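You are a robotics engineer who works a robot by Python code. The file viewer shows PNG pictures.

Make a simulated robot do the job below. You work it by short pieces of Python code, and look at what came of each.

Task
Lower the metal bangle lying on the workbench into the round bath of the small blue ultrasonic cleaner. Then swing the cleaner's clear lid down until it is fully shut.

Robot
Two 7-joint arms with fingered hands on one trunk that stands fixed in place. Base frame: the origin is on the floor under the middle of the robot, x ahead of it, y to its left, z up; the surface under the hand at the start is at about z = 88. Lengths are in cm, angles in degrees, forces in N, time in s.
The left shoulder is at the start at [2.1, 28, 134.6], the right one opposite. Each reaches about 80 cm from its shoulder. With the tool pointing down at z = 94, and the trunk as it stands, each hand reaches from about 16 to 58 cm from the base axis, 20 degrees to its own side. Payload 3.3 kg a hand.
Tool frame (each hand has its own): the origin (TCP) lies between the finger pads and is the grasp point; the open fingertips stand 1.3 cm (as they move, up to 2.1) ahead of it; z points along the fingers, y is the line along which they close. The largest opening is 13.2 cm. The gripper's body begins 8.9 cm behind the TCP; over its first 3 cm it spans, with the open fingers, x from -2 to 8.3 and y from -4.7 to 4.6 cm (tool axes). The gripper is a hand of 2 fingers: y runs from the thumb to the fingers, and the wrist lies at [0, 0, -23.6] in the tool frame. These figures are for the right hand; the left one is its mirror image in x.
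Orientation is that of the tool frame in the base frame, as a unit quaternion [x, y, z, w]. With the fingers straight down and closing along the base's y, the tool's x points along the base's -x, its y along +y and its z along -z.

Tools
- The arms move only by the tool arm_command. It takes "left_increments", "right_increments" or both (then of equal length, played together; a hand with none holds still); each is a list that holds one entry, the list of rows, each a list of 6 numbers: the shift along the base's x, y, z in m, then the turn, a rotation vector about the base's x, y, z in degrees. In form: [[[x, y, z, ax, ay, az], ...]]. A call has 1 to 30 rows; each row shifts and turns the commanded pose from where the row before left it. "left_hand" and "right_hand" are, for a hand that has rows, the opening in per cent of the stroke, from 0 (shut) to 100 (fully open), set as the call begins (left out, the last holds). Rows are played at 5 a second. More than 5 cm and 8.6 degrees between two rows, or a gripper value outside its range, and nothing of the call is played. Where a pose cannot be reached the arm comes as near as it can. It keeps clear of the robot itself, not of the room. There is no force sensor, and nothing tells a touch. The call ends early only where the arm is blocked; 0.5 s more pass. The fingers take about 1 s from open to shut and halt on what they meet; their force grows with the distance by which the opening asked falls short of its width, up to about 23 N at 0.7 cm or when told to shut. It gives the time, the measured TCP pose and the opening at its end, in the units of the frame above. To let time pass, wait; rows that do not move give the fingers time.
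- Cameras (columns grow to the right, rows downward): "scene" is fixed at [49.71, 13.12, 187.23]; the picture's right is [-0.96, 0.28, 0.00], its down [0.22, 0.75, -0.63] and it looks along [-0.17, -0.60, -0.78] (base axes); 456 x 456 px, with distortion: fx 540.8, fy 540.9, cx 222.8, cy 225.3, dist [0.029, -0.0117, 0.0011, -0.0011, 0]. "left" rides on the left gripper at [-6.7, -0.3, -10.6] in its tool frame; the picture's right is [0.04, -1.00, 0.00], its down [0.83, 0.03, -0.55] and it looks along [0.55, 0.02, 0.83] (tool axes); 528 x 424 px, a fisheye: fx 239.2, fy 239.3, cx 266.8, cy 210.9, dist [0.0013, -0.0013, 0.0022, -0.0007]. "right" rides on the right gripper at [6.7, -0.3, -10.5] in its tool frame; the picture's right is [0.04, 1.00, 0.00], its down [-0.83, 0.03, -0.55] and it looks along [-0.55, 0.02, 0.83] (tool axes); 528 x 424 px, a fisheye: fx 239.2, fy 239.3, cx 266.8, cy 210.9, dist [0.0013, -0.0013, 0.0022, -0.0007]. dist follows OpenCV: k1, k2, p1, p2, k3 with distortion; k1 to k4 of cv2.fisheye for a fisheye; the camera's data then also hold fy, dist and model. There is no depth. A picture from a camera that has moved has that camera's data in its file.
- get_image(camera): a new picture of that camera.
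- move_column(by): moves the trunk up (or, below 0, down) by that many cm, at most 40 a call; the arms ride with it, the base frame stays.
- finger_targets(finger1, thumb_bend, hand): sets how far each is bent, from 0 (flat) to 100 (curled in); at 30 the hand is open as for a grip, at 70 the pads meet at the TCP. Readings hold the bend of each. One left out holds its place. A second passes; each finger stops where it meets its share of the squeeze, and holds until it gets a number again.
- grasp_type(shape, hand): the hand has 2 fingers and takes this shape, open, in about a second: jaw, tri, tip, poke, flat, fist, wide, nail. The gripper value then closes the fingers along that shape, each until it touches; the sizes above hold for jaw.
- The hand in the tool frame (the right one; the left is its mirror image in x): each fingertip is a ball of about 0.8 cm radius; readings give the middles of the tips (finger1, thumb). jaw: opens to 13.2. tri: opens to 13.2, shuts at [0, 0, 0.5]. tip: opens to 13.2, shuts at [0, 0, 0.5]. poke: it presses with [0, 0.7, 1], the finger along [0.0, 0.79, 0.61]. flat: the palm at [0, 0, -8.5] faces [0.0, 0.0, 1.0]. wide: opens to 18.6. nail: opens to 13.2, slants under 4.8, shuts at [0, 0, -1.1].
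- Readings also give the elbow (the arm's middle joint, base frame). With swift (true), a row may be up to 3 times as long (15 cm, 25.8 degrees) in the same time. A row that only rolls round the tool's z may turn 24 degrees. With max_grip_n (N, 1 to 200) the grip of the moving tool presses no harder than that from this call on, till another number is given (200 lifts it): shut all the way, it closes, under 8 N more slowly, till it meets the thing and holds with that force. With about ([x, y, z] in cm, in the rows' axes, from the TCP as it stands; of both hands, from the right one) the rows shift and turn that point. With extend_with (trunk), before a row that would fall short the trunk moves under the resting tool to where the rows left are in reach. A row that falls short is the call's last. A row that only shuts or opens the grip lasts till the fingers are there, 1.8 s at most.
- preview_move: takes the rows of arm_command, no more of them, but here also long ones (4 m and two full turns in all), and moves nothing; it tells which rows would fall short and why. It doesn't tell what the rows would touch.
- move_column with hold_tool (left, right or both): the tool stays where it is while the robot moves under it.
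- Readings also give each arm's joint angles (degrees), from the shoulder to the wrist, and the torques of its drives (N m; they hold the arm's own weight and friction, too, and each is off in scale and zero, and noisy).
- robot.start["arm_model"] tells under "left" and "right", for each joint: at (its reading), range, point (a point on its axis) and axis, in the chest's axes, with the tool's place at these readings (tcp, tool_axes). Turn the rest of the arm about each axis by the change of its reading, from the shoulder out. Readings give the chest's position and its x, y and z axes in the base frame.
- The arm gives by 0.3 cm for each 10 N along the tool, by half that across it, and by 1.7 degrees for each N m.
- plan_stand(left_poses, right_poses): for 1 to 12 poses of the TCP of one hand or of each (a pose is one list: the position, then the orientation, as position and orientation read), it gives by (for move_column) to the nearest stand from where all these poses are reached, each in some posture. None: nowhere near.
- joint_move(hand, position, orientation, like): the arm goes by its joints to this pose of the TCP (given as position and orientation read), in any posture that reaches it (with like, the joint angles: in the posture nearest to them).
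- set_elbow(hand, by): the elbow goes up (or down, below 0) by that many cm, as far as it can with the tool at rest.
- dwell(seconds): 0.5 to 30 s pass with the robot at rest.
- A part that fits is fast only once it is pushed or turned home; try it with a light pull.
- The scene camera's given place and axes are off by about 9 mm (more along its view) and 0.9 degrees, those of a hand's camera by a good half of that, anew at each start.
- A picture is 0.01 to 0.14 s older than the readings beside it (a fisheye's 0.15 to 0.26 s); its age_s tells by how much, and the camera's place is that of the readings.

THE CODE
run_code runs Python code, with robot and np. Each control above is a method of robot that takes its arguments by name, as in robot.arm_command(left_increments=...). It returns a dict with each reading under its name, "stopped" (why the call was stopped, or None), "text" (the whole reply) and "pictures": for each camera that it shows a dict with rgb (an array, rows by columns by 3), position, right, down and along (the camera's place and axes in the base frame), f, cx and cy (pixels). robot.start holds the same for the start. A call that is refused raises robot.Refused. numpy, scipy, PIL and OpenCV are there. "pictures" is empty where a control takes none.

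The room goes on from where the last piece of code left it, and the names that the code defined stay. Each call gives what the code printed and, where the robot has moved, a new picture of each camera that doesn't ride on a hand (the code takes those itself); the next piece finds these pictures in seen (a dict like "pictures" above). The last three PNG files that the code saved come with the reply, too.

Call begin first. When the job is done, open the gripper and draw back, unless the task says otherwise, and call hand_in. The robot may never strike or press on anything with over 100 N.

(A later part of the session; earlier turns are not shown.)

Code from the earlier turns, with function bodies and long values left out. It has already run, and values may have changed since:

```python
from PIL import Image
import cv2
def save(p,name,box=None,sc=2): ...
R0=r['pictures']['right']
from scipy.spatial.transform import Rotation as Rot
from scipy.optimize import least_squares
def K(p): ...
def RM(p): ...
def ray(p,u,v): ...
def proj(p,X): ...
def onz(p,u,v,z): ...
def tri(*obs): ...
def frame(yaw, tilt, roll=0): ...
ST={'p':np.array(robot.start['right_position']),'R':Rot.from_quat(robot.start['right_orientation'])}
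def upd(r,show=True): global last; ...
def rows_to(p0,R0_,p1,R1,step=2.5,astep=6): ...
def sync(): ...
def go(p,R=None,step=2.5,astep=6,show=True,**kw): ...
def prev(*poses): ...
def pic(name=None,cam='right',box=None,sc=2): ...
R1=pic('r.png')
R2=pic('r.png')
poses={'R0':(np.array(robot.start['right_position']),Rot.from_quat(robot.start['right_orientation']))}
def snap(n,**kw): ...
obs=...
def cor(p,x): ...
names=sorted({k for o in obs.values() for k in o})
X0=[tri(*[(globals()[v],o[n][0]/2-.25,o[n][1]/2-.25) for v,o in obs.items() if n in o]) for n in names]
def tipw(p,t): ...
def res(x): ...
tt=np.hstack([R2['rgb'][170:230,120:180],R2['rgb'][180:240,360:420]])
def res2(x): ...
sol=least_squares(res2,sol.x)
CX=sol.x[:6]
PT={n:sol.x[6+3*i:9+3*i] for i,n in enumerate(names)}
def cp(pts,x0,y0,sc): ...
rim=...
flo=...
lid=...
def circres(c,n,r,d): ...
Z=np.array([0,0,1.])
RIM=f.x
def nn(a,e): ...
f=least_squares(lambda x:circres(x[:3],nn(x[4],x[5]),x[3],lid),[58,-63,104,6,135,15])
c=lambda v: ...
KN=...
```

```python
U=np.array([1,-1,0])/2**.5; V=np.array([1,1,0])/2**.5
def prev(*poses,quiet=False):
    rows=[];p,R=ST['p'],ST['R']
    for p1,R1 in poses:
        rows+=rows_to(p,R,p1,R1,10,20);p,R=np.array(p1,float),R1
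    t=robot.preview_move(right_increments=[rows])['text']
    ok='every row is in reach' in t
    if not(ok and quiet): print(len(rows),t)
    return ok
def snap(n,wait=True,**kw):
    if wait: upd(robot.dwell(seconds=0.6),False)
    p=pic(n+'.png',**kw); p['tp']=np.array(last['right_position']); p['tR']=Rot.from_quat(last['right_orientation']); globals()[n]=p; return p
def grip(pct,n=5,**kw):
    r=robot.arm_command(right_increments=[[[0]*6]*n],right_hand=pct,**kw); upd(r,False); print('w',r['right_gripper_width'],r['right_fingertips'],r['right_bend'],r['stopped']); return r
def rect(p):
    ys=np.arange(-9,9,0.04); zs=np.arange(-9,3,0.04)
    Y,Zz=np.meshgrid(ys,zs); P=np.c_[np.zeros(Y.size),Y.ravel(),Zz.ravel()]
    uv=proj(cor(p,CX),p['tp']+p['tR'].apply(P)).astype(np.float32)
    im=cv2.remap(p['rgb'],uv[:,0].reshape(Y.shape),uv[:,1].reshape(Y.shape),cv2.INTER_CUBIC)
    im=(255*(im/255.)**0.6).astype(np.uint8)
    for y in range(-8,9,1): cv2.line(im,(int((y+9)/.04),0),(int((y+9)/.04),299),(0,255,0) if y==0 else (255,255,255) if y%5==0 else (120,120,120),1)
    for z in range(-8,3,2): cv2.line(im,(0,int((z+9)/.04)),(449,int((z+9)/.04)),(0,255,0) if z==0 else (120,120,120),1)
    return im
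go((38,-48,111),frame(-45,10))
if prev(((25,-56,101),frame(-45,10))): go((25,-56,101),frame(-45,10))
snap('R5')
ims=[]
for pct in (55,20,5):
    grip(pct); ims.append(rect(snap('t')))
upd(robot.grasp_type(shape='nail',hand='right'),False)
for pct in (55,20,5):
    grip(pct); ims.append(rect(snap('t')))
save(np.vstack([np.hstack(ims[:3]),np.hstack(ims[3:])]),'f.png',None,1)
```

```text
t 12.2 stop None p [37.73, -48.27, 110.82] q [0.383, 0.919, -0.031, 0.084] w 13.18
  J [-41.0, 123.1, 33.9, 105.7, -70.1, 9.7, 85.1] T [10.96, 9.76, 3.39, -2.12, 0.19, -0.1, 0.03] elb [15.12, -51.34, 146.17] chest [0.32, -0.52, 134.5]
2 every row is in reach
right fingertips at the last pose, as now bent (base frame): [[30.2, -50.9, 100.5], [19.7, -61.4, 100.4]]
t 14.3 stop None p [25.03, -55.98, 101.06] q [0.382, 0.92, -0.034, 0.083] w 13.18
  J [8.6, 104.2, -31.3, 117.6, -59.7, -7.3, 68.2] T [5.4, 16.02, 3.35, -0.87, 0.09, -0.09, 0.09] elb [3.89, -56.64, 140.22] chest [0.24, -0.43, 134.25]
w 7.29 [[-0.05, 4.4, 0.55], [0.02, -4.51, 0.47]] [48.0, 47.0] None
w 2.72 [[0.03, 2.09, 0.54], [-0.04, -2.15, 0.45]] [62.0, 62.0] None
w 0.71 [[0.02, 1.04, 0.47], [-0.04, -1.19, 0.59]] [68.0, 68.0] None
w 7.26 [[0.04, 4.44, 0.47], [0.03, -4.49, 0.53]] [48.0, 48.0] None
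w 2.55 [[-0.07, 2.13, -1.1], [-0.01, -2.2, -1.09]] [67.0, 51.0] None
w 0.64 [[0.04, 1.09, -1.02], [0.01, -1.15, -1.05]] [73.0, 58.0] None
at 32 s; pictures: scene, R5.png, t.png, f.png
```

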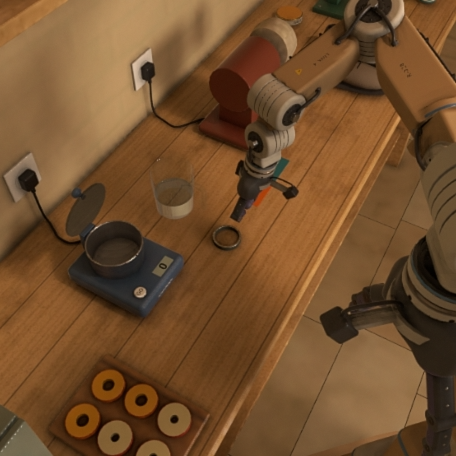

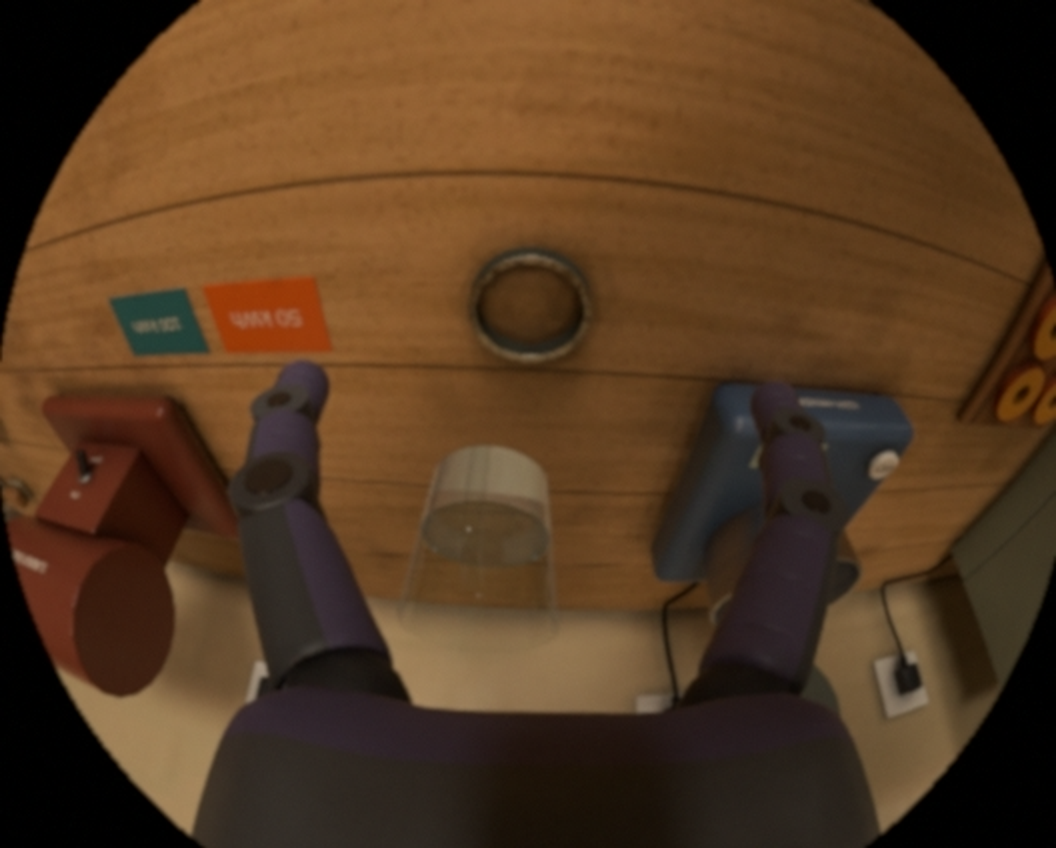

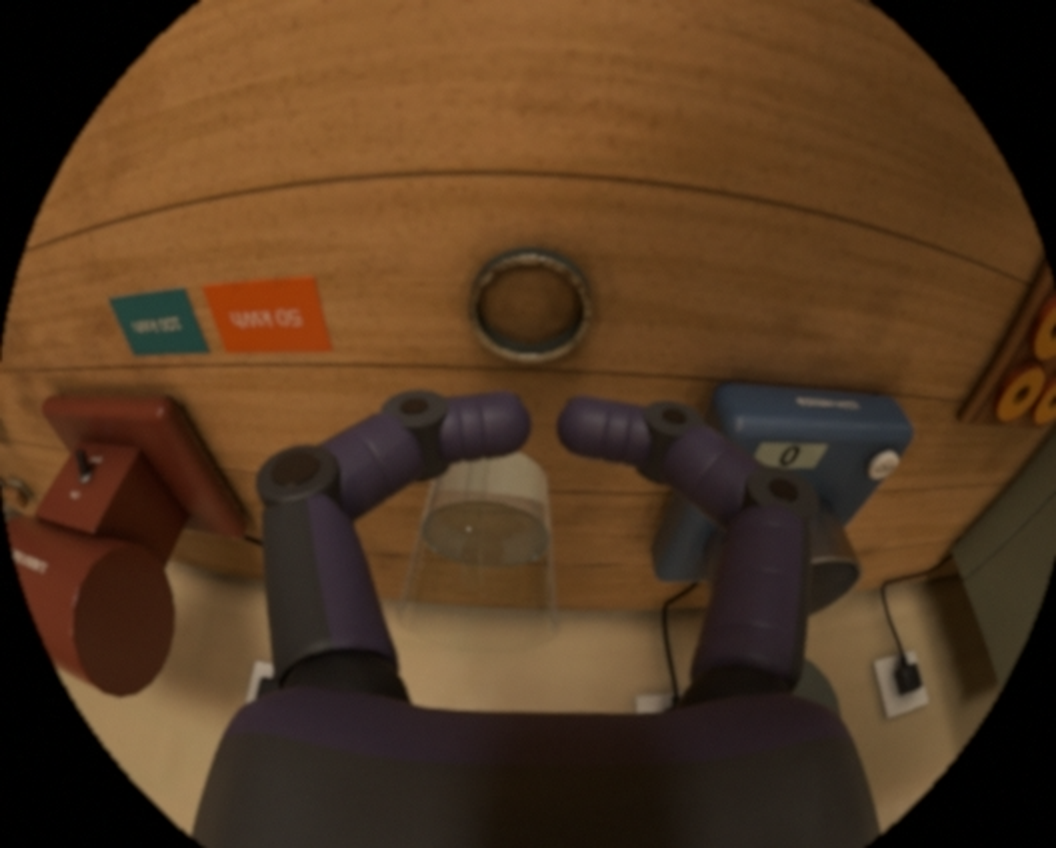

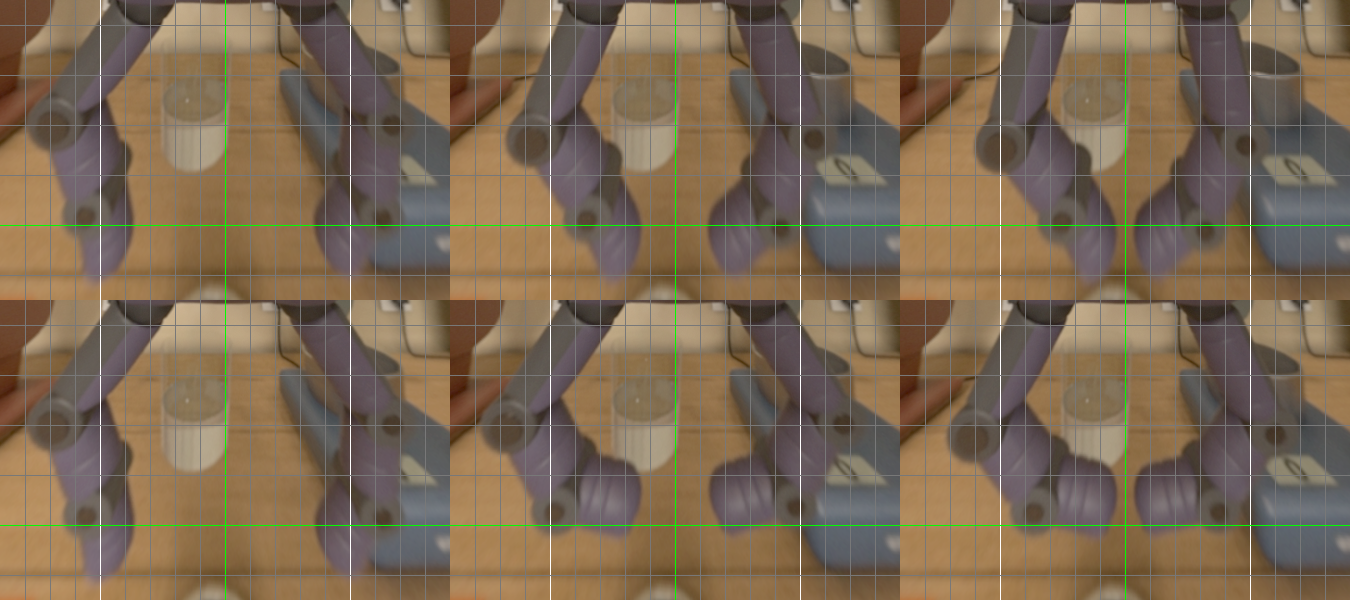

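```python
upd(robot.grasp_type(shape='jaw',hand='right'),False)
grip(45)
B=np.array([27.8,-59.35,88.2])
p=B-U*7+Z*6
if prev((p,frame(-45,15))): go(p,frame(-45,15))
snap('R6'); 
p=B-V*3.05+Z*6
if prev((p,frame(-45,0))): go(p,frame(-45,0))
snap('R7');
def crop(p,X,h,sc):
    u,v=proj(cor(p,CX),X)[0]; x0,y0=int(u-h),int(v-h); im=Image.fromarray(p['rgb']).crop((x0,y0,x0+2*h,y0+2*h)).resize((2*h*sc,2*h*sc),Image.BICUBIC); print('crop',x0,y0); return np.array(im)
save(np.hstack([crop(R6,B,60,6),crop(R7,B,60,6)]),'c.png',None,1)
```

```text
w 5.93 [[0.06, 3.7, 0.55], [-0.02, -3.83, 0.51]] [52.0, 52.0] None
1 every row is in reach
right fingertips at the last pose, as now bent (base frame): [[25.5, -52.0, 93.7], [20.2, -57.3, 93.7]]
t 37.1 stop None p [22.62, -54.62, 94.15] q [0.38, 0.915, -0.051, 0.123] w 5.93
  J [4.5, 99.3, -44.7, 121.3, -43.9, -25.5, 66.3] T [4.6, 14.88, 2.55, -0.01, 0.18, -0.29, -0.01] elb [3.93, -57.08, 137.04] chest [0.25, -0.43, 134.25]
1 every row is in reach
right fingertips at the last pose, as now bent (base frame): [[28.2, -58.9, 93.6], [22.9, -64.3, 93.6]]
t 39.5 stop None p [25.43, -61.66, 94.22] q [0.384, 0.924, -0.001, 0.002] w 5.93
  J [18.2, 81.2, -28.4, 78.1, -78.0, -6.4, 36.1] T [6.36, 18.52, 3.22, 0.23, 0.14, 0.06, 0.05] elb [6.26, -56.85, 129.7] chest [0.3, -0.34, 134.16]
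crop 209 144
crop 250 102
at 40 s; pictures: scene, R6.png, R7.png, c.png
```

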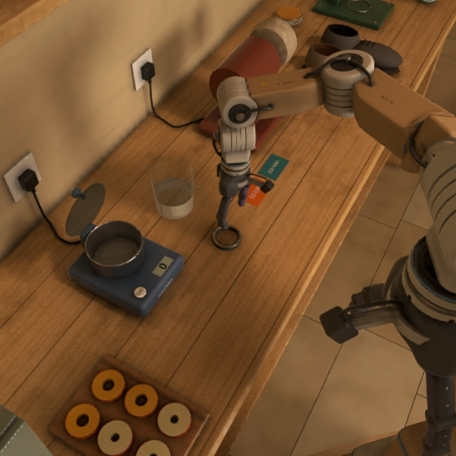

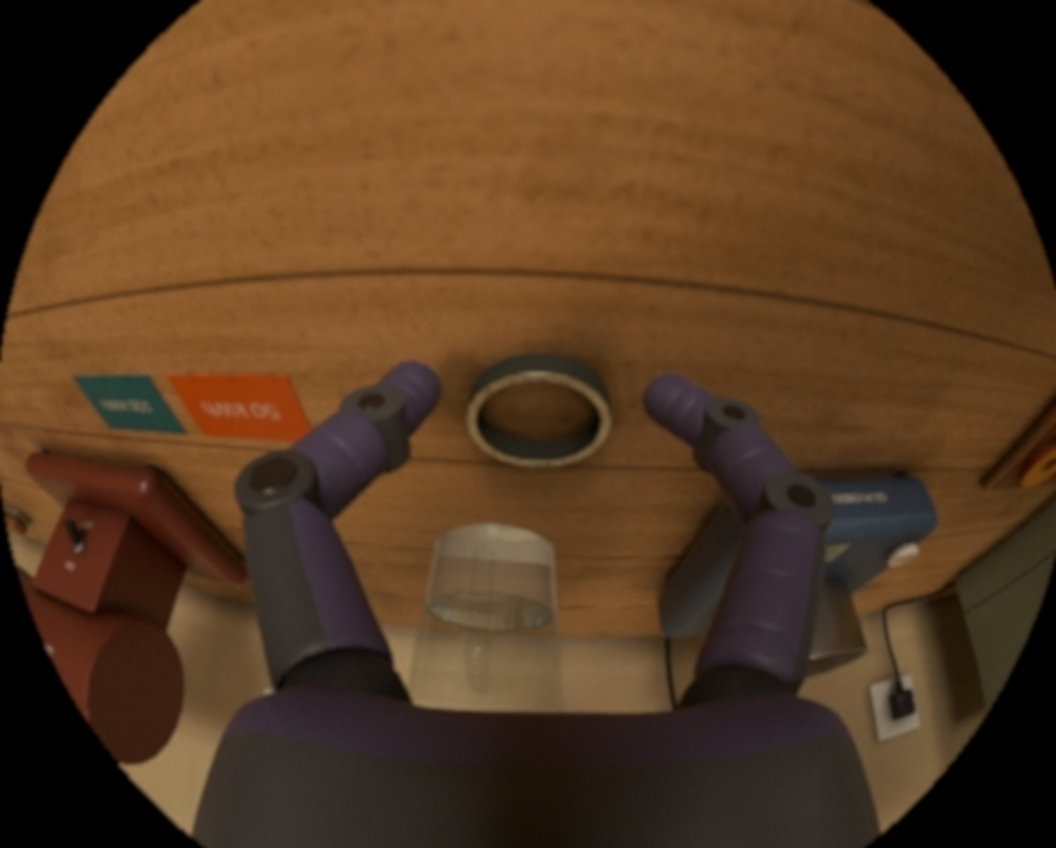

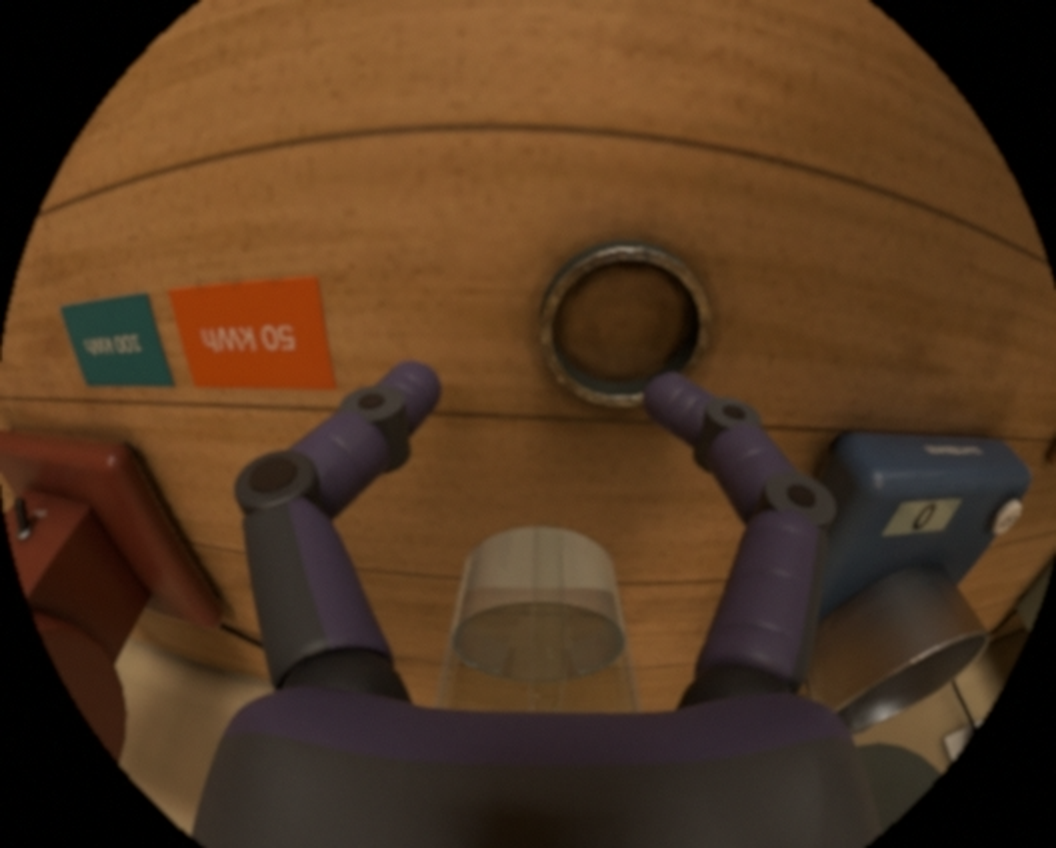

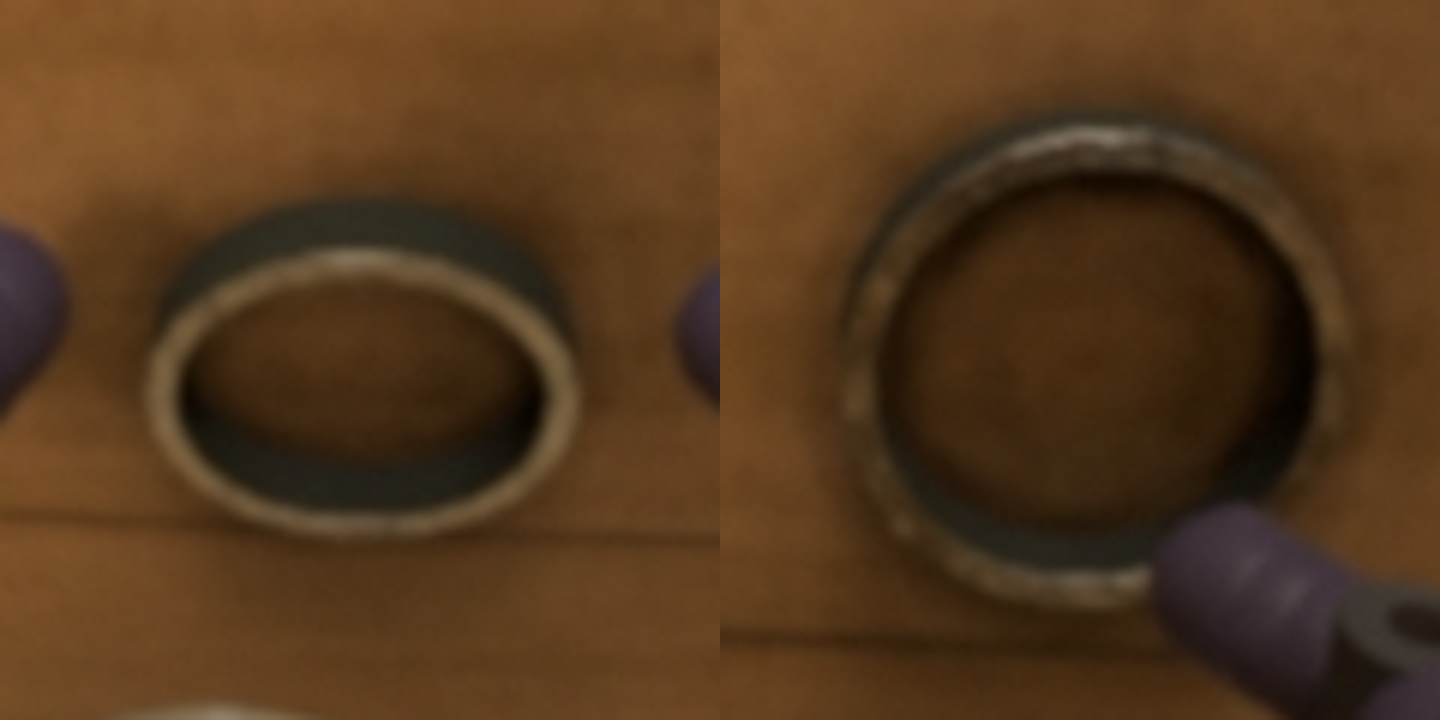

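```python
top={'R6':cp([(360,263),(163,390),(561,395),(360,525),(230,297),(500,303),(215,480),(505,483)],209,144,6),
'R7':cp([(1100-720,150),(862-720,380),(1333-720,350),(1090-720,590),(935-720,215),(1265-720,215),(925-720,520)],250,102,6)}
f=least_squares(lambda x:circres(x[:3],Z,x[3],top),[27.8,-59.3,89,3]);print('top',f.x,f.fun); TOP=f.x
bot={'R6':cp([(365,200),(250,222),(480,225)],209,144,6)}
f=least_squares(lambda x:circres(np.r_[TOP[:2],x[0]],Z,TOP[3]+.25,bot),[88]);print('bot',f.x,f.fun)
bot={'R6':cp([(365,462),(260,440),(470,440)],209,144,6),'R7':cp([(1080-720,530),(960-720,490)],250,102,6)}
f=least_squares(lambda x:circres(np.r_[TOP[:2],x[0]],Z,TOP[3]-.25,bot),[88]);print('bot',f.x,f.fun)
C=np.r_[RIM[:2],0]
for t in (5,8,10,12,15,20):
    ps=[list(C+U*2+Z*z)+list(frame(-45,t,-90).as_quat()) for z in (95,99,103)]
    print(t,robot.plan_stand(right_poses=ps)['text'])
```

```text
top [ 27.65 -59.25  89.22   3.04] [ 0.04  0.02 -0.03  0.03 -0.   -0.01  0.02 -0.09  0.   -0.04  0.07  0.09
  0.   -0.03 -0.07]
bot [88.16] [ 0. -0. -0.]
bot [88.1] [-0.02  0.04 -0.01  0.03 -0.08]
5 by: None
8 by: None
10 by: None
12 by: None
15 by: None
20 by: -10.0
at 40 s; pictures: scene
```

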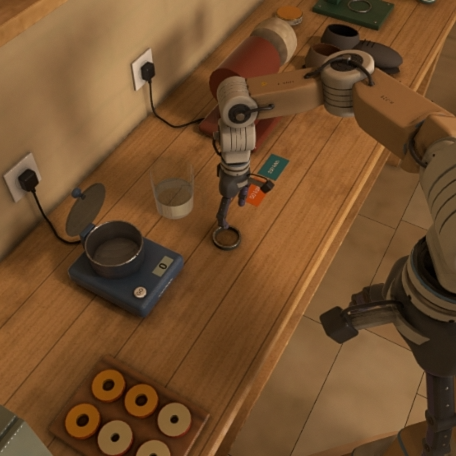

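```python
AM=robot.start['arm_model']['right']
at=np.array(AM['at']);rng=np.array(AM['range']);pts=np.array(AM['point']);axs=np.array(AM['axis']);axs/=np.linalg.norm(axs,axis=1)[:,None]
T0=Rot.from_matrix(np.array(AM['tool_axes']).T)
CH=np.array([0.4,-0.31,134.48]);CR=Rot.from_matrix(np.array(robot.start['chest axes']).T)
def fk(q,dz=0):
    R=np.eye(3);t=np.zeros(3);out=[]
    for i in range(7):
        out.append(R@pts[i]+t)
        Ri=Rot.from_rotvec(axs[i]*(q[i]-at[i]),degrees=True).as_matrix()
        t=R@(pts[i]-Ri@pts[i])+t;R=R@Ri
    c=CH+Z*dz
    return c+CR.apply(R@np.array(AM['tcp'])+t),CR*Rot.from_matrix(R)*T0,c+CR.apply(out)
print(fk(last['right_joint angles'],-.3)[0],last['right_position'])
def ik(p,R,dz,q0):
    def r(q):
        a,b,_=fk(q,dz); return np.r_[a-p,(b*R.inv()).as_rotvec(degrees=True)*0.5,(q-q0)*0.001]
    s=least_squares(r,np.clip(q0,rng[:,0]+3.1,rng[:,1]-3.1),bounds=(rng[:,0]+3,rng[:,1]-3),max_nfev=60); return s.x,np.linalg.norm(s.fun[:6])
q0=np.array([-43,120,23.8,50,-56,21,0.])
for dz in (-10,-15,-20):
  for yaw in (-45,-30):
    for t in (10,13,16,20):
        o=[ik(C+nn(yaw,0)*2+Z*z,frame(yaw,t,-90),dz,q0) for z in (95,103)]
        print(dz,yaw,t,[(np.round(q).astype(int).tolist(),round(e,2)) for q,e in o])
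```

```text
[ 25.34 -61.41  94.58] [25.42, -61.66, 94.23]
-10 -45 10 [([-63, 144, 7, 59, -26, 35, -7], np.float64(5.14)), ([-63, 144, 22, 46, -49, 40, -26], np.float64(4.06))]
-10 -45 13 [([-63, 144, 8, 61, -27, 31, -7], np.float64(4.48)), ([-63, 144, 24, 47, -51, 36, -26], np.float64(3.25))]
-10 -45 16 [([-63, 144, 9, 62, -28, 27, -7], np.float64(3.86)), ([-63, 144, 25, 48, -52, 33, -26], np.float64(2.44))]
-10 -45 20 [([-63, 144, 10, 64, -29, 22, -7], np.float64(3.1)), ([-63, 144, 27, 50, -52, 28, -25], np.float64(1.41))]
-10 -30 10 [([-63, 144, 6, 59, -22, 36, -19], np.float64(4.87)), ([-63, 144, 19, 45, -45, 43, -38], np.float64(3.68))]
-10 -30 13 [([-63, 144, 6, 60, -21, 33, -19], np.float64(4.09)), ([-63, 144, 21, 46, -45, 40, -38], np.float64(2.72))]
-10 -30 16 [([-63, 144, 6, 61, -21, 30, -18], np.float64(3.34)), ([-63, 144, 22, 47, -45, 38, -38], np.float64(1.77))]
-10 -30 20 [([-63, 144, 6, 63, -20, 25, -17], np.float64(2.41)), ([-63, 144, 23, 48, -44, 34, -37], np.float64(0.52))]
-15 -45 10 [([-63, 144, 15, 51, -39, 40, -17], np.float64(4.11)), ([-61, 144, 31, 40, -64, 37, -38], np.float64(4.78))]
-15 -45 13 [([-63, 144, 17, 52, -41, 36, -18], np.float64(3.35)), ([-62, 144, 35, 39, -66, 32, -40], np.float64(3.88))]
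-15 -45 16 [([-63, 144, 18, 53, -41, 32, -18], np.float64(2.62)), ([-63, 144, 40, 38, -68, 27, -41], np.float64(2.98))]
-15 -45 20 [([-63, 144, 20, 55, -42, 27, -17], np.float64(1.69)), ([-63, 144, 42, 40, -68, 23, -40], np.float64(1.78))]
-15 -30 10 [([-63, 144, 13, 51, -34, 42, -29], np.float64(3.75)), ([-60, 144, 27, 41, -59, 42, -49], np.float64(4.44))]
-15 -30 13 [([-63, 144, 14, 51, -34, 39, -29], np.float64(2.84)), ([-61, 144, 30, 41, -60, 39, -50], np.float64(3.41))]
-15 -30 16 [([-63, 144, 15, 52, -34, 36, -29], np.float64(1.96)), ([-61, 144, 32, 40, -61, 36, -51], np.float64(2.39))]
-15 -30 20 [([-63, 144, 15, 54, -33, 32, -27], np.float64(0.82)), ([-62, 144, 35, 39, -62, 32, -52], np.float64(1.03))]
-20 -45 10 [([-63, 144, 27, 42, -57, 39, -32], np.float64(4.25)), ([-55, 144, 34, 40, -71, 35, -42], np.float64(5.93))]
-20 -45 13 [([-63, 144, 29, 43, -58, 35, -33], np.float64(3.39)), ([-56, 144, 38, 39, -73, 30, -44], np.float64(5.0))]
-20 -45 16 [([-63, 144, 31, 44, -58, 31, -32], np.float64(2.55)), ([-58, 144, 42, 38, -75, 25, -45], np.float64(4.07))]
-20 -45 20 [([-63, 144, 32, 46, -59, 27, -31], np.float64(1.45)), ([-59, 144, 48, 37, -77, 19, -47], np.float64(2.83))]
-20 -30 10 [([-63, 144, 25, 42, -53, 42, -45], np.float64(3.89)), ([-54, 144, 29, 42, -66, 40, -54], np.float64(5.62))]
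-20 -30 13 [([-63, 144, 26, 42, -53, 40, -45], np.float64(2.89)), ([-55, 144, 31, 41, -66, 37, -54], np.float64(4.57))]
-20 -30 16 [([-63, 144, 27, 43, -53, 37, -44], np.float64(1.9)), ([-55, 144, 34, 40, -67, 35, -55], np.float64(3.53))]
-20 -30 20 [([-63, 144, 28, 44, -52, 34, -43], np.float64(0.59)), ([-56, 144, 37, 39, -68, 31, -56], np.float64(2.15))]
at 40 s; pictures: none, as the robot has not moved
```

```python
rs=np.random.default_rng(0)
def ikall(p,R,dz,n=14):
    out=[]
    for i in range(n):
        q=rs.uniform(rng[:,0]+5,rng[:,1]-5); q[3]=40
        out.append(ik(p,R,dz,q))
    return sorted(out,key=lambda a:a[1])
import time;t0=time.time()
for dz in (-10,-15,-20):
  for t in (10,15,20):
    o=ikall(C+nn(-35,0)*2+Z*96,frame(-35,t,-90),dz,8)
    print(dz,t,[(np.round(q).astype(int).tolist(),round(float(e),2)) for q,e in o[:3]])
print(time.time()-t0)
```

```text
-10 10 [([78, 30, 4, 12, -6, -80, -169], 0.38), ([78, 30, 4, 12, -6, -80, -169], 0.38), ([98, 28, 144, 25, 48, 47, 50], 2.26)]
-10 15 [([63, 28, 12, 38, -6, -89, -169], 0.0), ([79, 34, -7, 10, -40, -70, -135], 0.0), ([63, 28, 12, 38, -6, -89, -169], 0.0)]
-10 20 [([93, 31, -126, 16, -62, 25, -59], 0.0), ([59, 31, 13, 43, -39, -85, -138], 0.0), ([78, 19, 29, 19, 61, -60, 123], 0.0)]
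-15 10 [([83, 30, 2, 12, -6, -86, -169], 0.19), ([84, 27, 3, 11, 19, -85, 169], 0.42), ([84, 27, 3, 12, 19, -85, 169], 0.42)]
-15 15 [([88, 35, -11, 5, -43, -73, -134], 0.0), ([87, 24, 10, 6, 43, -74, 146], 0.0), ([78, 24, 5, 23, 41, -85, 149], 0.0)]
-15 20 [([85, 20, 23, 15, 65, -63, 122], 0.0), ([106, 34, -140, 31, -59, 30, -48], 0.0), ([78, 20, 12, 26, 62, -77, 128], 0.0)]
-20 10 [([89, 30, 0, 12, -6, -90, -169], 0.34), ([89, 27, -1, 11, 19, -90, 169], 0.57), ([89, 27, -1, 11, 19, -90, 169], 0.57)]
-20 15 [([76, 27, 1, 36, 20, -99, 169], 0.0), ([89, 24, 1, 12, 42, -85, 148], 0.0), ([111, 27, 144, 28, 47, 55, 46], 0.67)]
-20 20 [([118, 21, 144, 48, 30, 45, 31], 0.0), ([90, 21, 11, 14, 65, -74, 126], 0.0), ([91, 21, 13, 11, 64, -71, 126], 0.0)]
15.172038316726685
at 40 s; pictures: none, as the robot has not moved
```

```python
from scipy.optimize import minimize
def fingers(w):
    e=(w-0.7)/2
    P=[];Rr=[]
    for s in (1,-1):
        ch=np.array([[0,s*(1.15+e),.5],[0,s*(2.25+e*1.0),-1.55],[0,s*(4.37+e*.62),-4.3],[0,s*3.0,-9.5]])
        rr=[.8,1.0,1.15,1.15]
        for i in range(3):
            for t in np.linspace(0,1,7): P.append(ch[i]*(1-t)+ch[i+1]*t);Rr.append(rr[i]*(1-t)+rr[i+1]*t)
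    return np.array(P),np.array(Rr)
def clear(R,off,down,w=1.5,depth=5.5,Ri=5.7):
    y=R.apply([0,1,0]); n=Z-y*y[2]; n/=np.linalg.norm(n); x=np.cross(y,n)
    tipc=R.apply([0,0,.5])
    a=np.linspace(0,2*np.pi,36)
    ring=tipc+y*3.04-n*.85+3.3*(np.outer(np.cos(a),y)+np.outer(np.sin(a),x))
    z0=-ring[:,2].min()-down
    P,Rr=fingers(w); P=R.apply(P)+np.r_[off,z0]; ring=ring+np.r_[off,z0]
    rad=np.hypot(P[:,0],P[:,1]); d=np.where(P[:,2]<depth,Ri-rad,np.hypot(Ri-rad,P[:,2]-depth)*np.where(rad>Ri,1,1))-Rr
    return min(d.min(),Ri-np.hypot(ring[:,0],ring[:,1]).max()),z0,(P[:,2]-Rr).min()
for roll in (-90,-70,-55,-45,-30):
    R=frame(-30,22,roll)
    for down in (0,.7,1.4):
        best=max(((clear(R,np.array([a,b]),down),a,b) for a in np.arange(-1,3.6,.15) for b in np.arange(-3.5,1,.15)),key=lambda t:t[0][0])
        print(roll,down,'tilt',round(np.degrees(np.arcsin(R.apply([0,1,0])[2])),1),np.array(best[0]),round(best[1],2),round(best[2],2))
```

```text
-90 0 tilt -22.0 [0.79 3.63 1.78] 1.7 -1.25
-90 0.7 tilt -22.0 [0.68 2.93 1.08] 1.7 -1.1
-90 1.4 tilt -22.0 [0.54 2.23 0.38] 1.55 -1.25
-70 0 tilt -20.6 [0.75 3.49 1.68] 1.85 -1.1
-70 0.7 tilt -20.6 [0.65 2.79 0.98] 1.7 -1.1
-70 1.4 tilt -20.6 [0.5  2.09 0.28] 1.4 -1.25
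-55 0 tilt -17.9 [0.67 3.22 1.48] 1.4 -1.4
-55 0.7 tilt -17.9 [0.56 2.52 0.78] 1.4 -1.25
-55 1.4 tilt -17.9 [0.41 1.82 0.08] 1.4 -1.1
-45 0 tilt -15.4 [0.6  2.96 1.29] 1.1 -1.4
-45 0.7 tilt -15.4 [0.45 2.26 0.59] 1.1 -1.25
-45 1.4 tilt -15.4 [ 0.3   1.56 -0.11] 1.1 -1.1
-30 0 tilt -10.8 [0.37 2.49 0.93] 1.1 -1.25
-30 0.7 tilt -10.8 [0.16 1.79 0.23] 1.25 -1.1
-30 1.4 tilt -10.8 [ 0.01  1.09 -0.47] 1.1 -0.8
at 40 s; pictures: none, as the robot has not moved
```

```python
G=np.r_[TOP[:2],0]-V*3.04
print(G)
grip(20)
go(G+Z*91.5,frame(-45,0),step=1)
upd(robot.dwell(seconds=0.5))
snap('R8',wait=False)
def mark(p,X,name,box=None,sc=4,col=(0,255,0)):
    im=Image.fromarray(p['rgb'])
    if box is None: box=(0,0,im.width,im.height)
    im=np.array(im.crop(box).resize(((box[2]-box[0])*sc,(box[3]-box[1])*sc),Image.BICUBIC))
    im=(255*(im/255.)**0.75).astype(np.uint8)
    for u,v in proj(cor(p,CX) if p['model']=='fisheye' else p,X): cv2.circle(im,(int((u-box[0]+.5)*sc),int((v-box[1]+.5)*sc)),2,col,-1)
    Image.fromarray(im).save(name)
def circ(c,r,n=24): a=np.arange(n)*2*np.pi/n; return np.array(c)+r*np.c_[np.cos(a),np.sin(a),0*a]
mark(R8,np.r_[circ(TOP[:3],TOP[3]),[tipw(R8,t) for t in last['right_fingertips']]],'m.png',(200,110,400,270),5)
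```

```text
[ 25.5  -61.39   0.  ]
w 2.64 [[0.01, 2.07, 0.49], [0.05, -2.19, 0.51]] [62.0, 62.0] None
t 43.1 stop None p [25.41, -61.71, 91.33] q [0.384, 0.924, -0.001, 0.002] w 2.64
  J [16.9, 78.1, -29.9, 74.7, -74.3, -8.0, 33.5] T [6.29, 18.64, 3.32, 0.28, 0.16, -0.01, 0.1] elb [6.3, -56.14, 128.06] chest [0.29, -0.34, 134.16]
t 43.6 stop None p [25.41, -61.72, 91.34] q [0.384, 0.924, -0.002, 0.003] w 2.64
  J [16.9, 78.1, -29.9, 74.8, -74.2, -8.0, 33.5] T [6.84, 18.56, 3.14, 0.1, 0.07, 0.0, 0.06] elb [6.3, -56.14, 128.06] chest [0.29, -0.34, 134.16]
at 44 s; pictures: scene, R8.png, m.png
```

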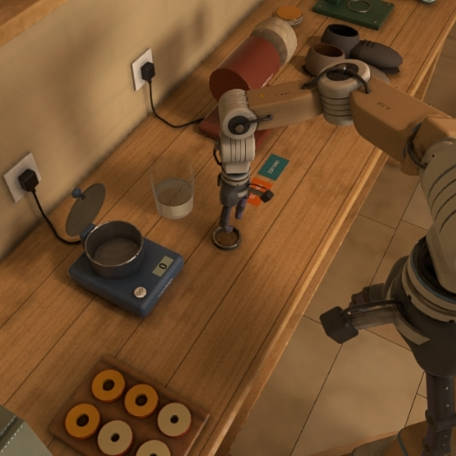

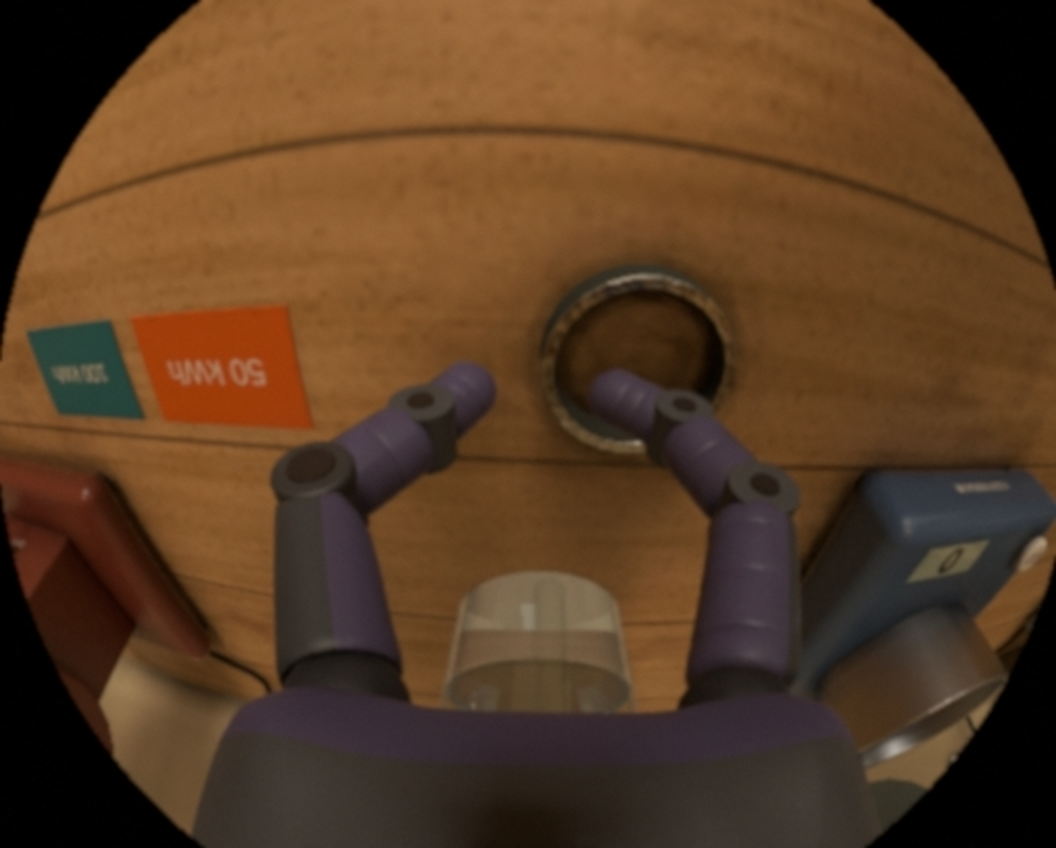

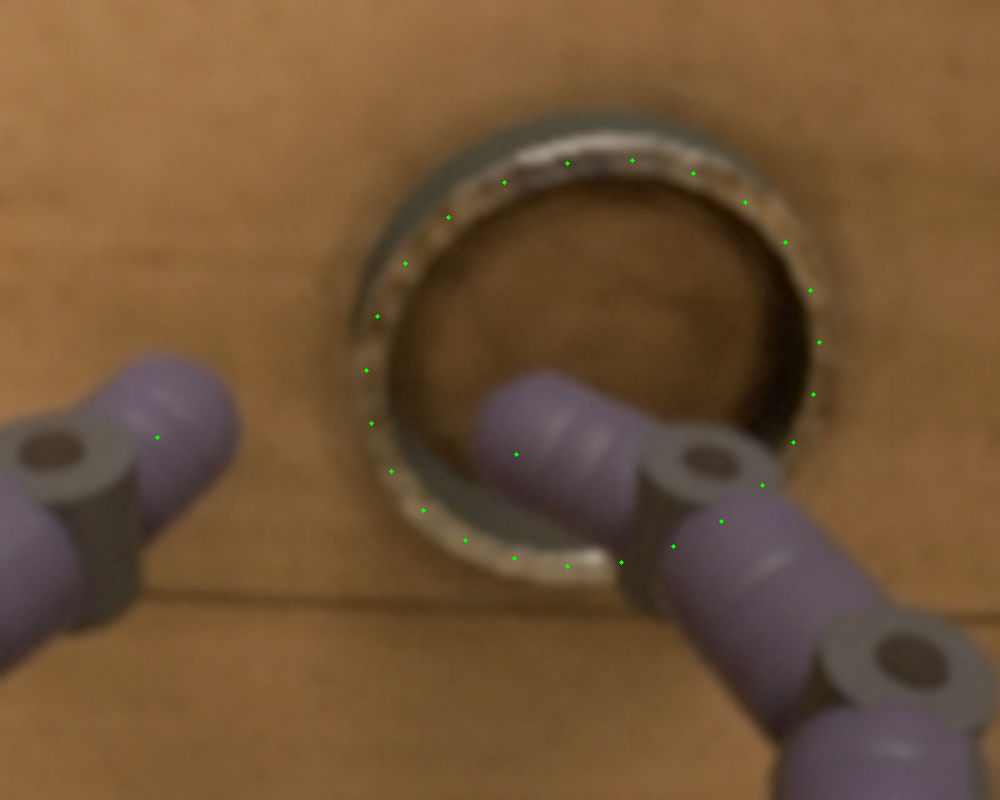

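```python
sync()
go(G+Z*90.4,frame(-45,0),step=.5)
for z in (89.8,89.55,89.35):
    r=go(G+Z*z,frame(-45,0),step=.3); print(r['right_fingertips'])
snap('R9')
mark(R9,np.r_[circ(TOP[:3],TOP[3]),[tipw(R9,t) for t in last['right_fingertips']]],'m.png',(200,110,400,270),5)
```

```text
t 44.3 stop None p [25.48, -61.38, 90.53] q [0.383, 0.924, 0.003, 0.001] w 2.64
  J [17.1, 76.7, -30.3, 73.2, -73.7, -8.2, 32.4] T [6.5, 18.39, 3.22, 0.28, 0.14, -0.02, 0.1] elb [6.98, -56.23, 127.2] chest [0.3, -0.34, 134.16]
t 45.3 stop None p [25.55, -61.38, 89.76] q [0.383, 0.924, 0.003, 0.001] w 2.64
  J [17.1, 75.9, -30.7, 72.2, -73.0, -8.6, 31.7] T [6.59, 18.4, 3.07, 0.35, 0.14, 0.05, 0.11] elb [6.96, -55.91, 126.85] chest [0.3, -0.34, 134.16]
[[0.01, 2.07, 0.49], [0.05, -2.19, 0.51]]
t 45.8 stop None p [25.55, -61.39, 89.53] q [0.383, 0.924, 0.003, 0.001] w 2.64
  J [17.1, 75.5, -30.9, 71.8, -72.6, -8.7, 31.4] T [6.58, 17.74, 2.98, 0.08, 0.13, -0.06, 0.05] elb [6.63, -55.9, 126.8] chest [0.29, -0.34, 134.16]
[[0.01, 2.07, 0.49], [0.05, -2.19, 0.51]]
t 46.3 stop None p [25.48, -61.35, 89.38] q [0.383, 0.924, 0.003, 0.001] w 2.64
  J [17.4, 75.2, -31.0, 71.3, -72.7, -8.9, 31.1] T [7.41, 16.72, 2.91, 0.13, 0.18, -0.06, 0.06] elb [6.97, -55.77, 126.49] chest [0.28, -0.33, 134.16]
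[[0.01, 2.07, 0.49], [0.05, -2.19, 0.51]]
at 47 s; pictures: scene, R9.png, m.png
```

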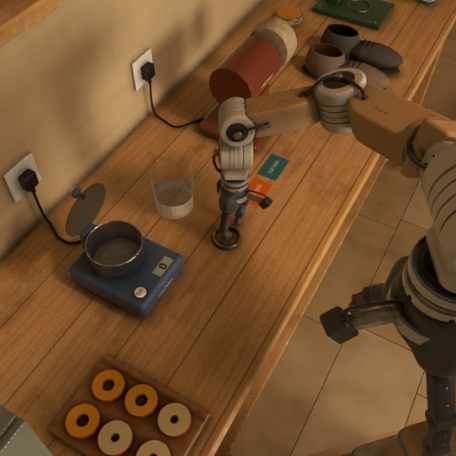

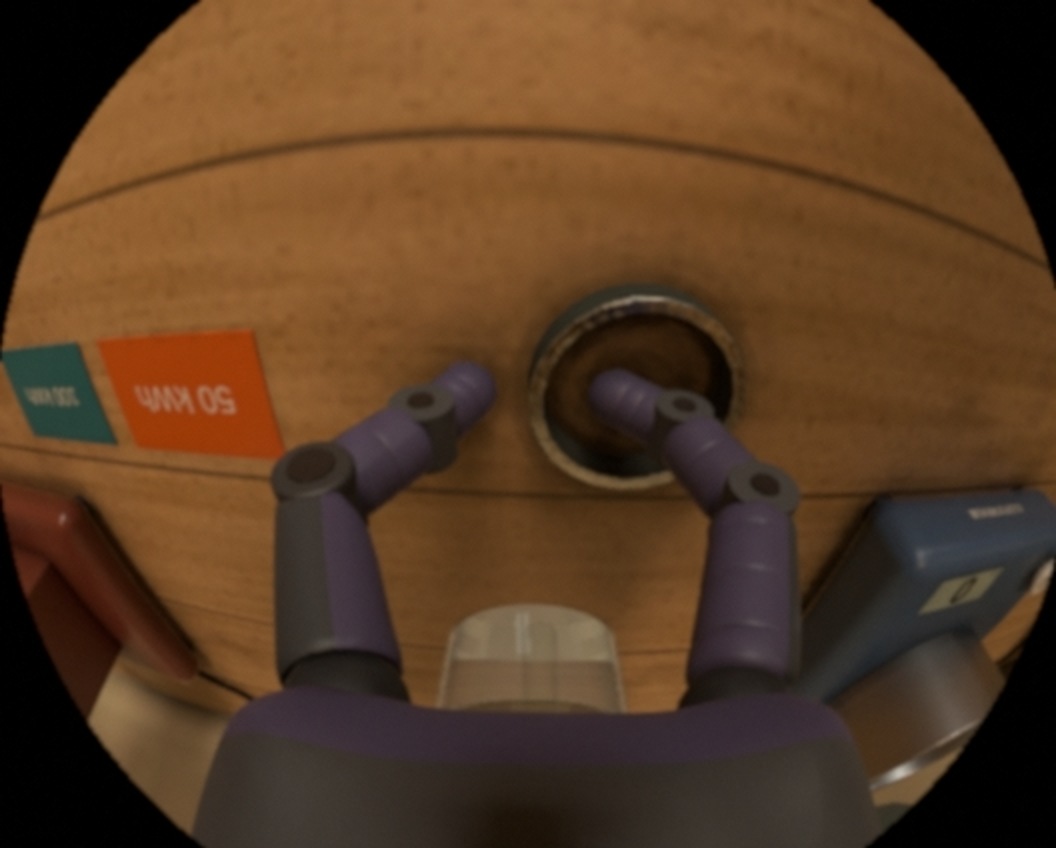

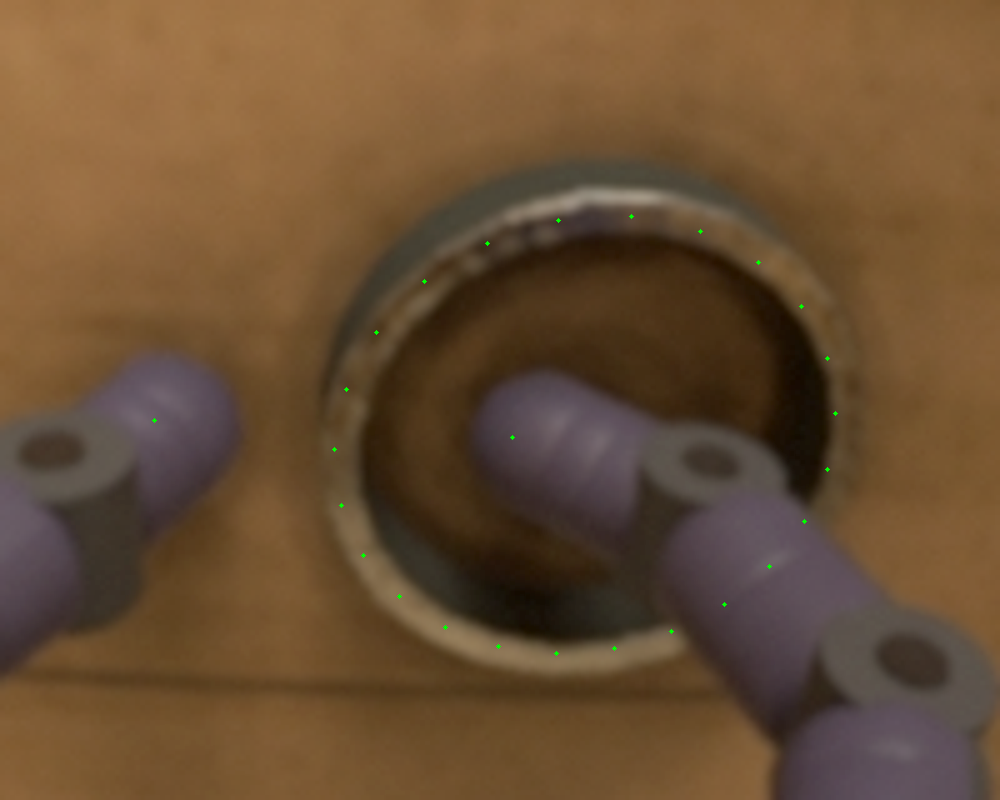

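```python
go(G+Z*89.42,frame(-45,0),step=.3)
grip(0,n=8,max_grip_n=10)
snap('R10')
go(G+Z*93,frame(-45,0),step=.6)
snap('R11'); print(last['right_gripper_width'],last['right_fingertips'])
```

```text
t 47.3 stop None p [25.53, -61.17, 89.44] q [0.383, 0.924, 0.003, 0.002] w 2.64
  J [17.3, 75.3, -30.9, 71.8, -72.7, -9.0, 31.4] T [6.43, 18.37, 3.16, 0.27, 0.16, 0.0, 0.11] elb [6.97, -55.77, 126.49] chest [0.29, -0.33, 134.16]
w 0.01 [[-0.02, 0.74, 0.49], [0.02, -0.73, 0.31]] [70.0, 70.0] None
t 52.1 stop None p [25.36, -61.32, 93.08] q [0.383, 0.924, 0.004, 0.003] w 0.07
  J [17.5, 79.9, -28.8, 77.0, -76.5, -6.6, 35.2] T [7.43, 18.21, 3.31, -0.31, -0.02, 0.05, -0.01] elb [6.55, -56.37, 128.54] chest [0.29, -0.34, 134.16]
0.07 [[0.03, 0.96, 0.57], [-0.01, -0.82, 0.54]]
at 53 s; pictures: scene, R10.png, R11.png
```

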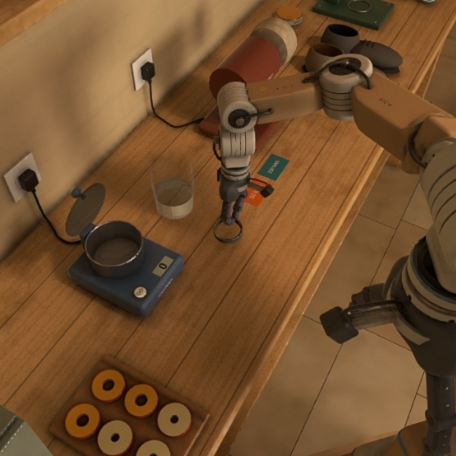

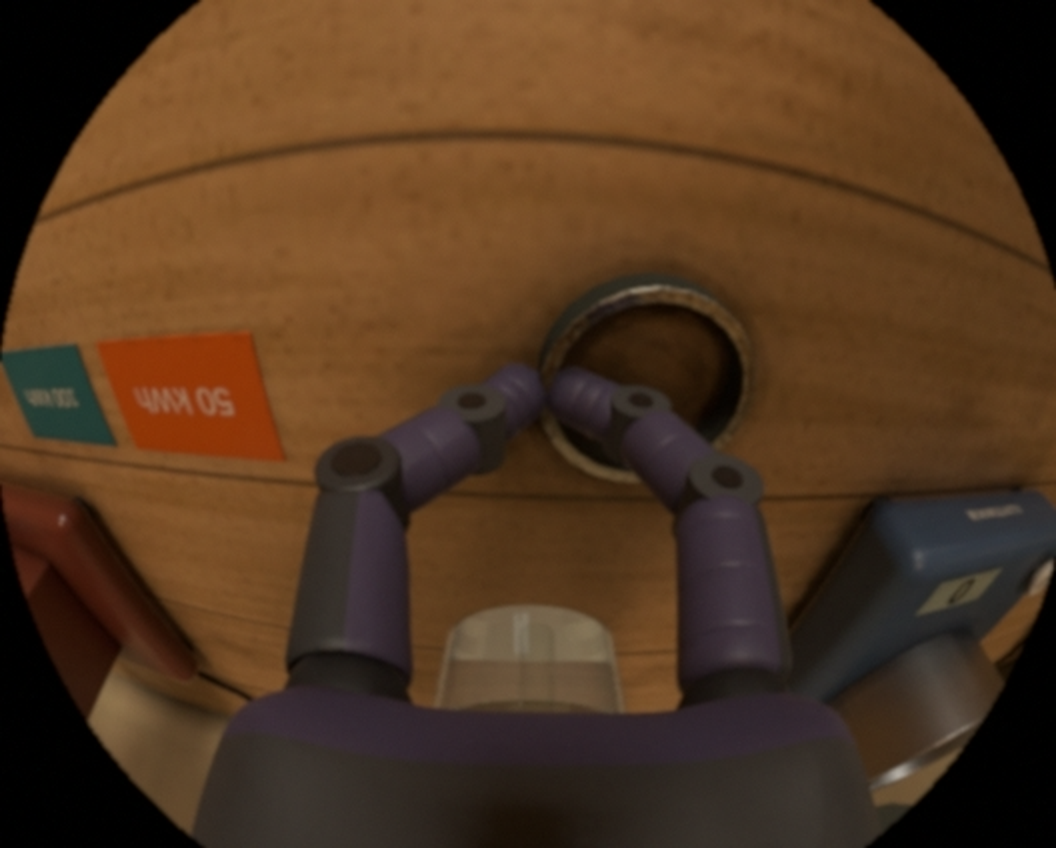

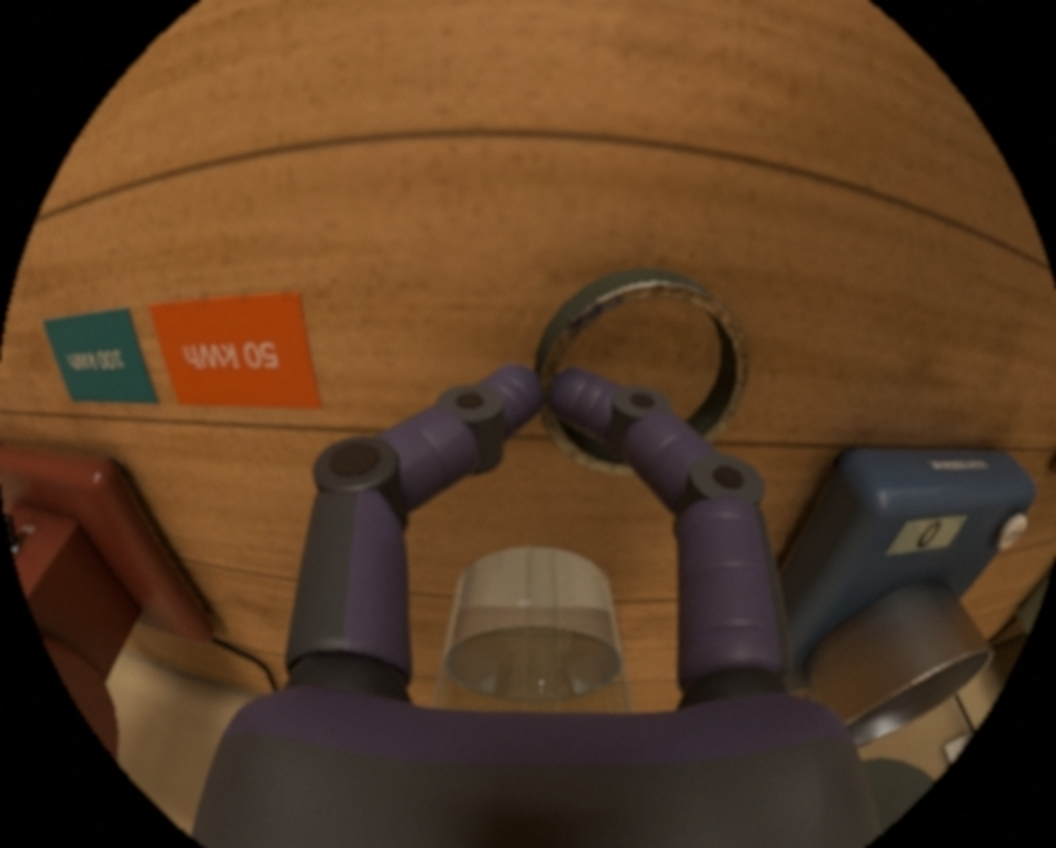

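```python
upd(robot.dwell(seconds=6))
snap('R12'); print(last['right_gripper_width'],last['right_fingertips'])
bx=(240,120,400,260)
def cr(p,bx=bx,sc=4): 
    im=np.array(Image.fromarray(p['rgb']).crop(bx).resize(((bx[2]-bx[0])*sc,(bx[3]-bx[1])*sc),Image.BICUBIC)); return (255*(im/255.)**0.7).astype(np.uint8)
save(np.hstack([cr(R11),cr(R12)]),'c.png',None,1)
```

```text
t 58.7 stop None p [25.35, -61.31, 93.08] q [0.383, 0.924, 0.003, 0.001] w 0.12
  J [17.6, 79.9, -28.9, 77.0, -76.6, -6.7, 35.2] T [6.95, 18.14, 3.35, 0.01, 0.07, 0.0, 0.06] elb [6.41, -56.58, 128.97] chest [0.29, -0.34, 134.16]
0.12 [[0.03, 0.96, 0.57], [0.02, -0.79, 0.35]]
at 59 s; pictures: scene, R12.png, c.png
```

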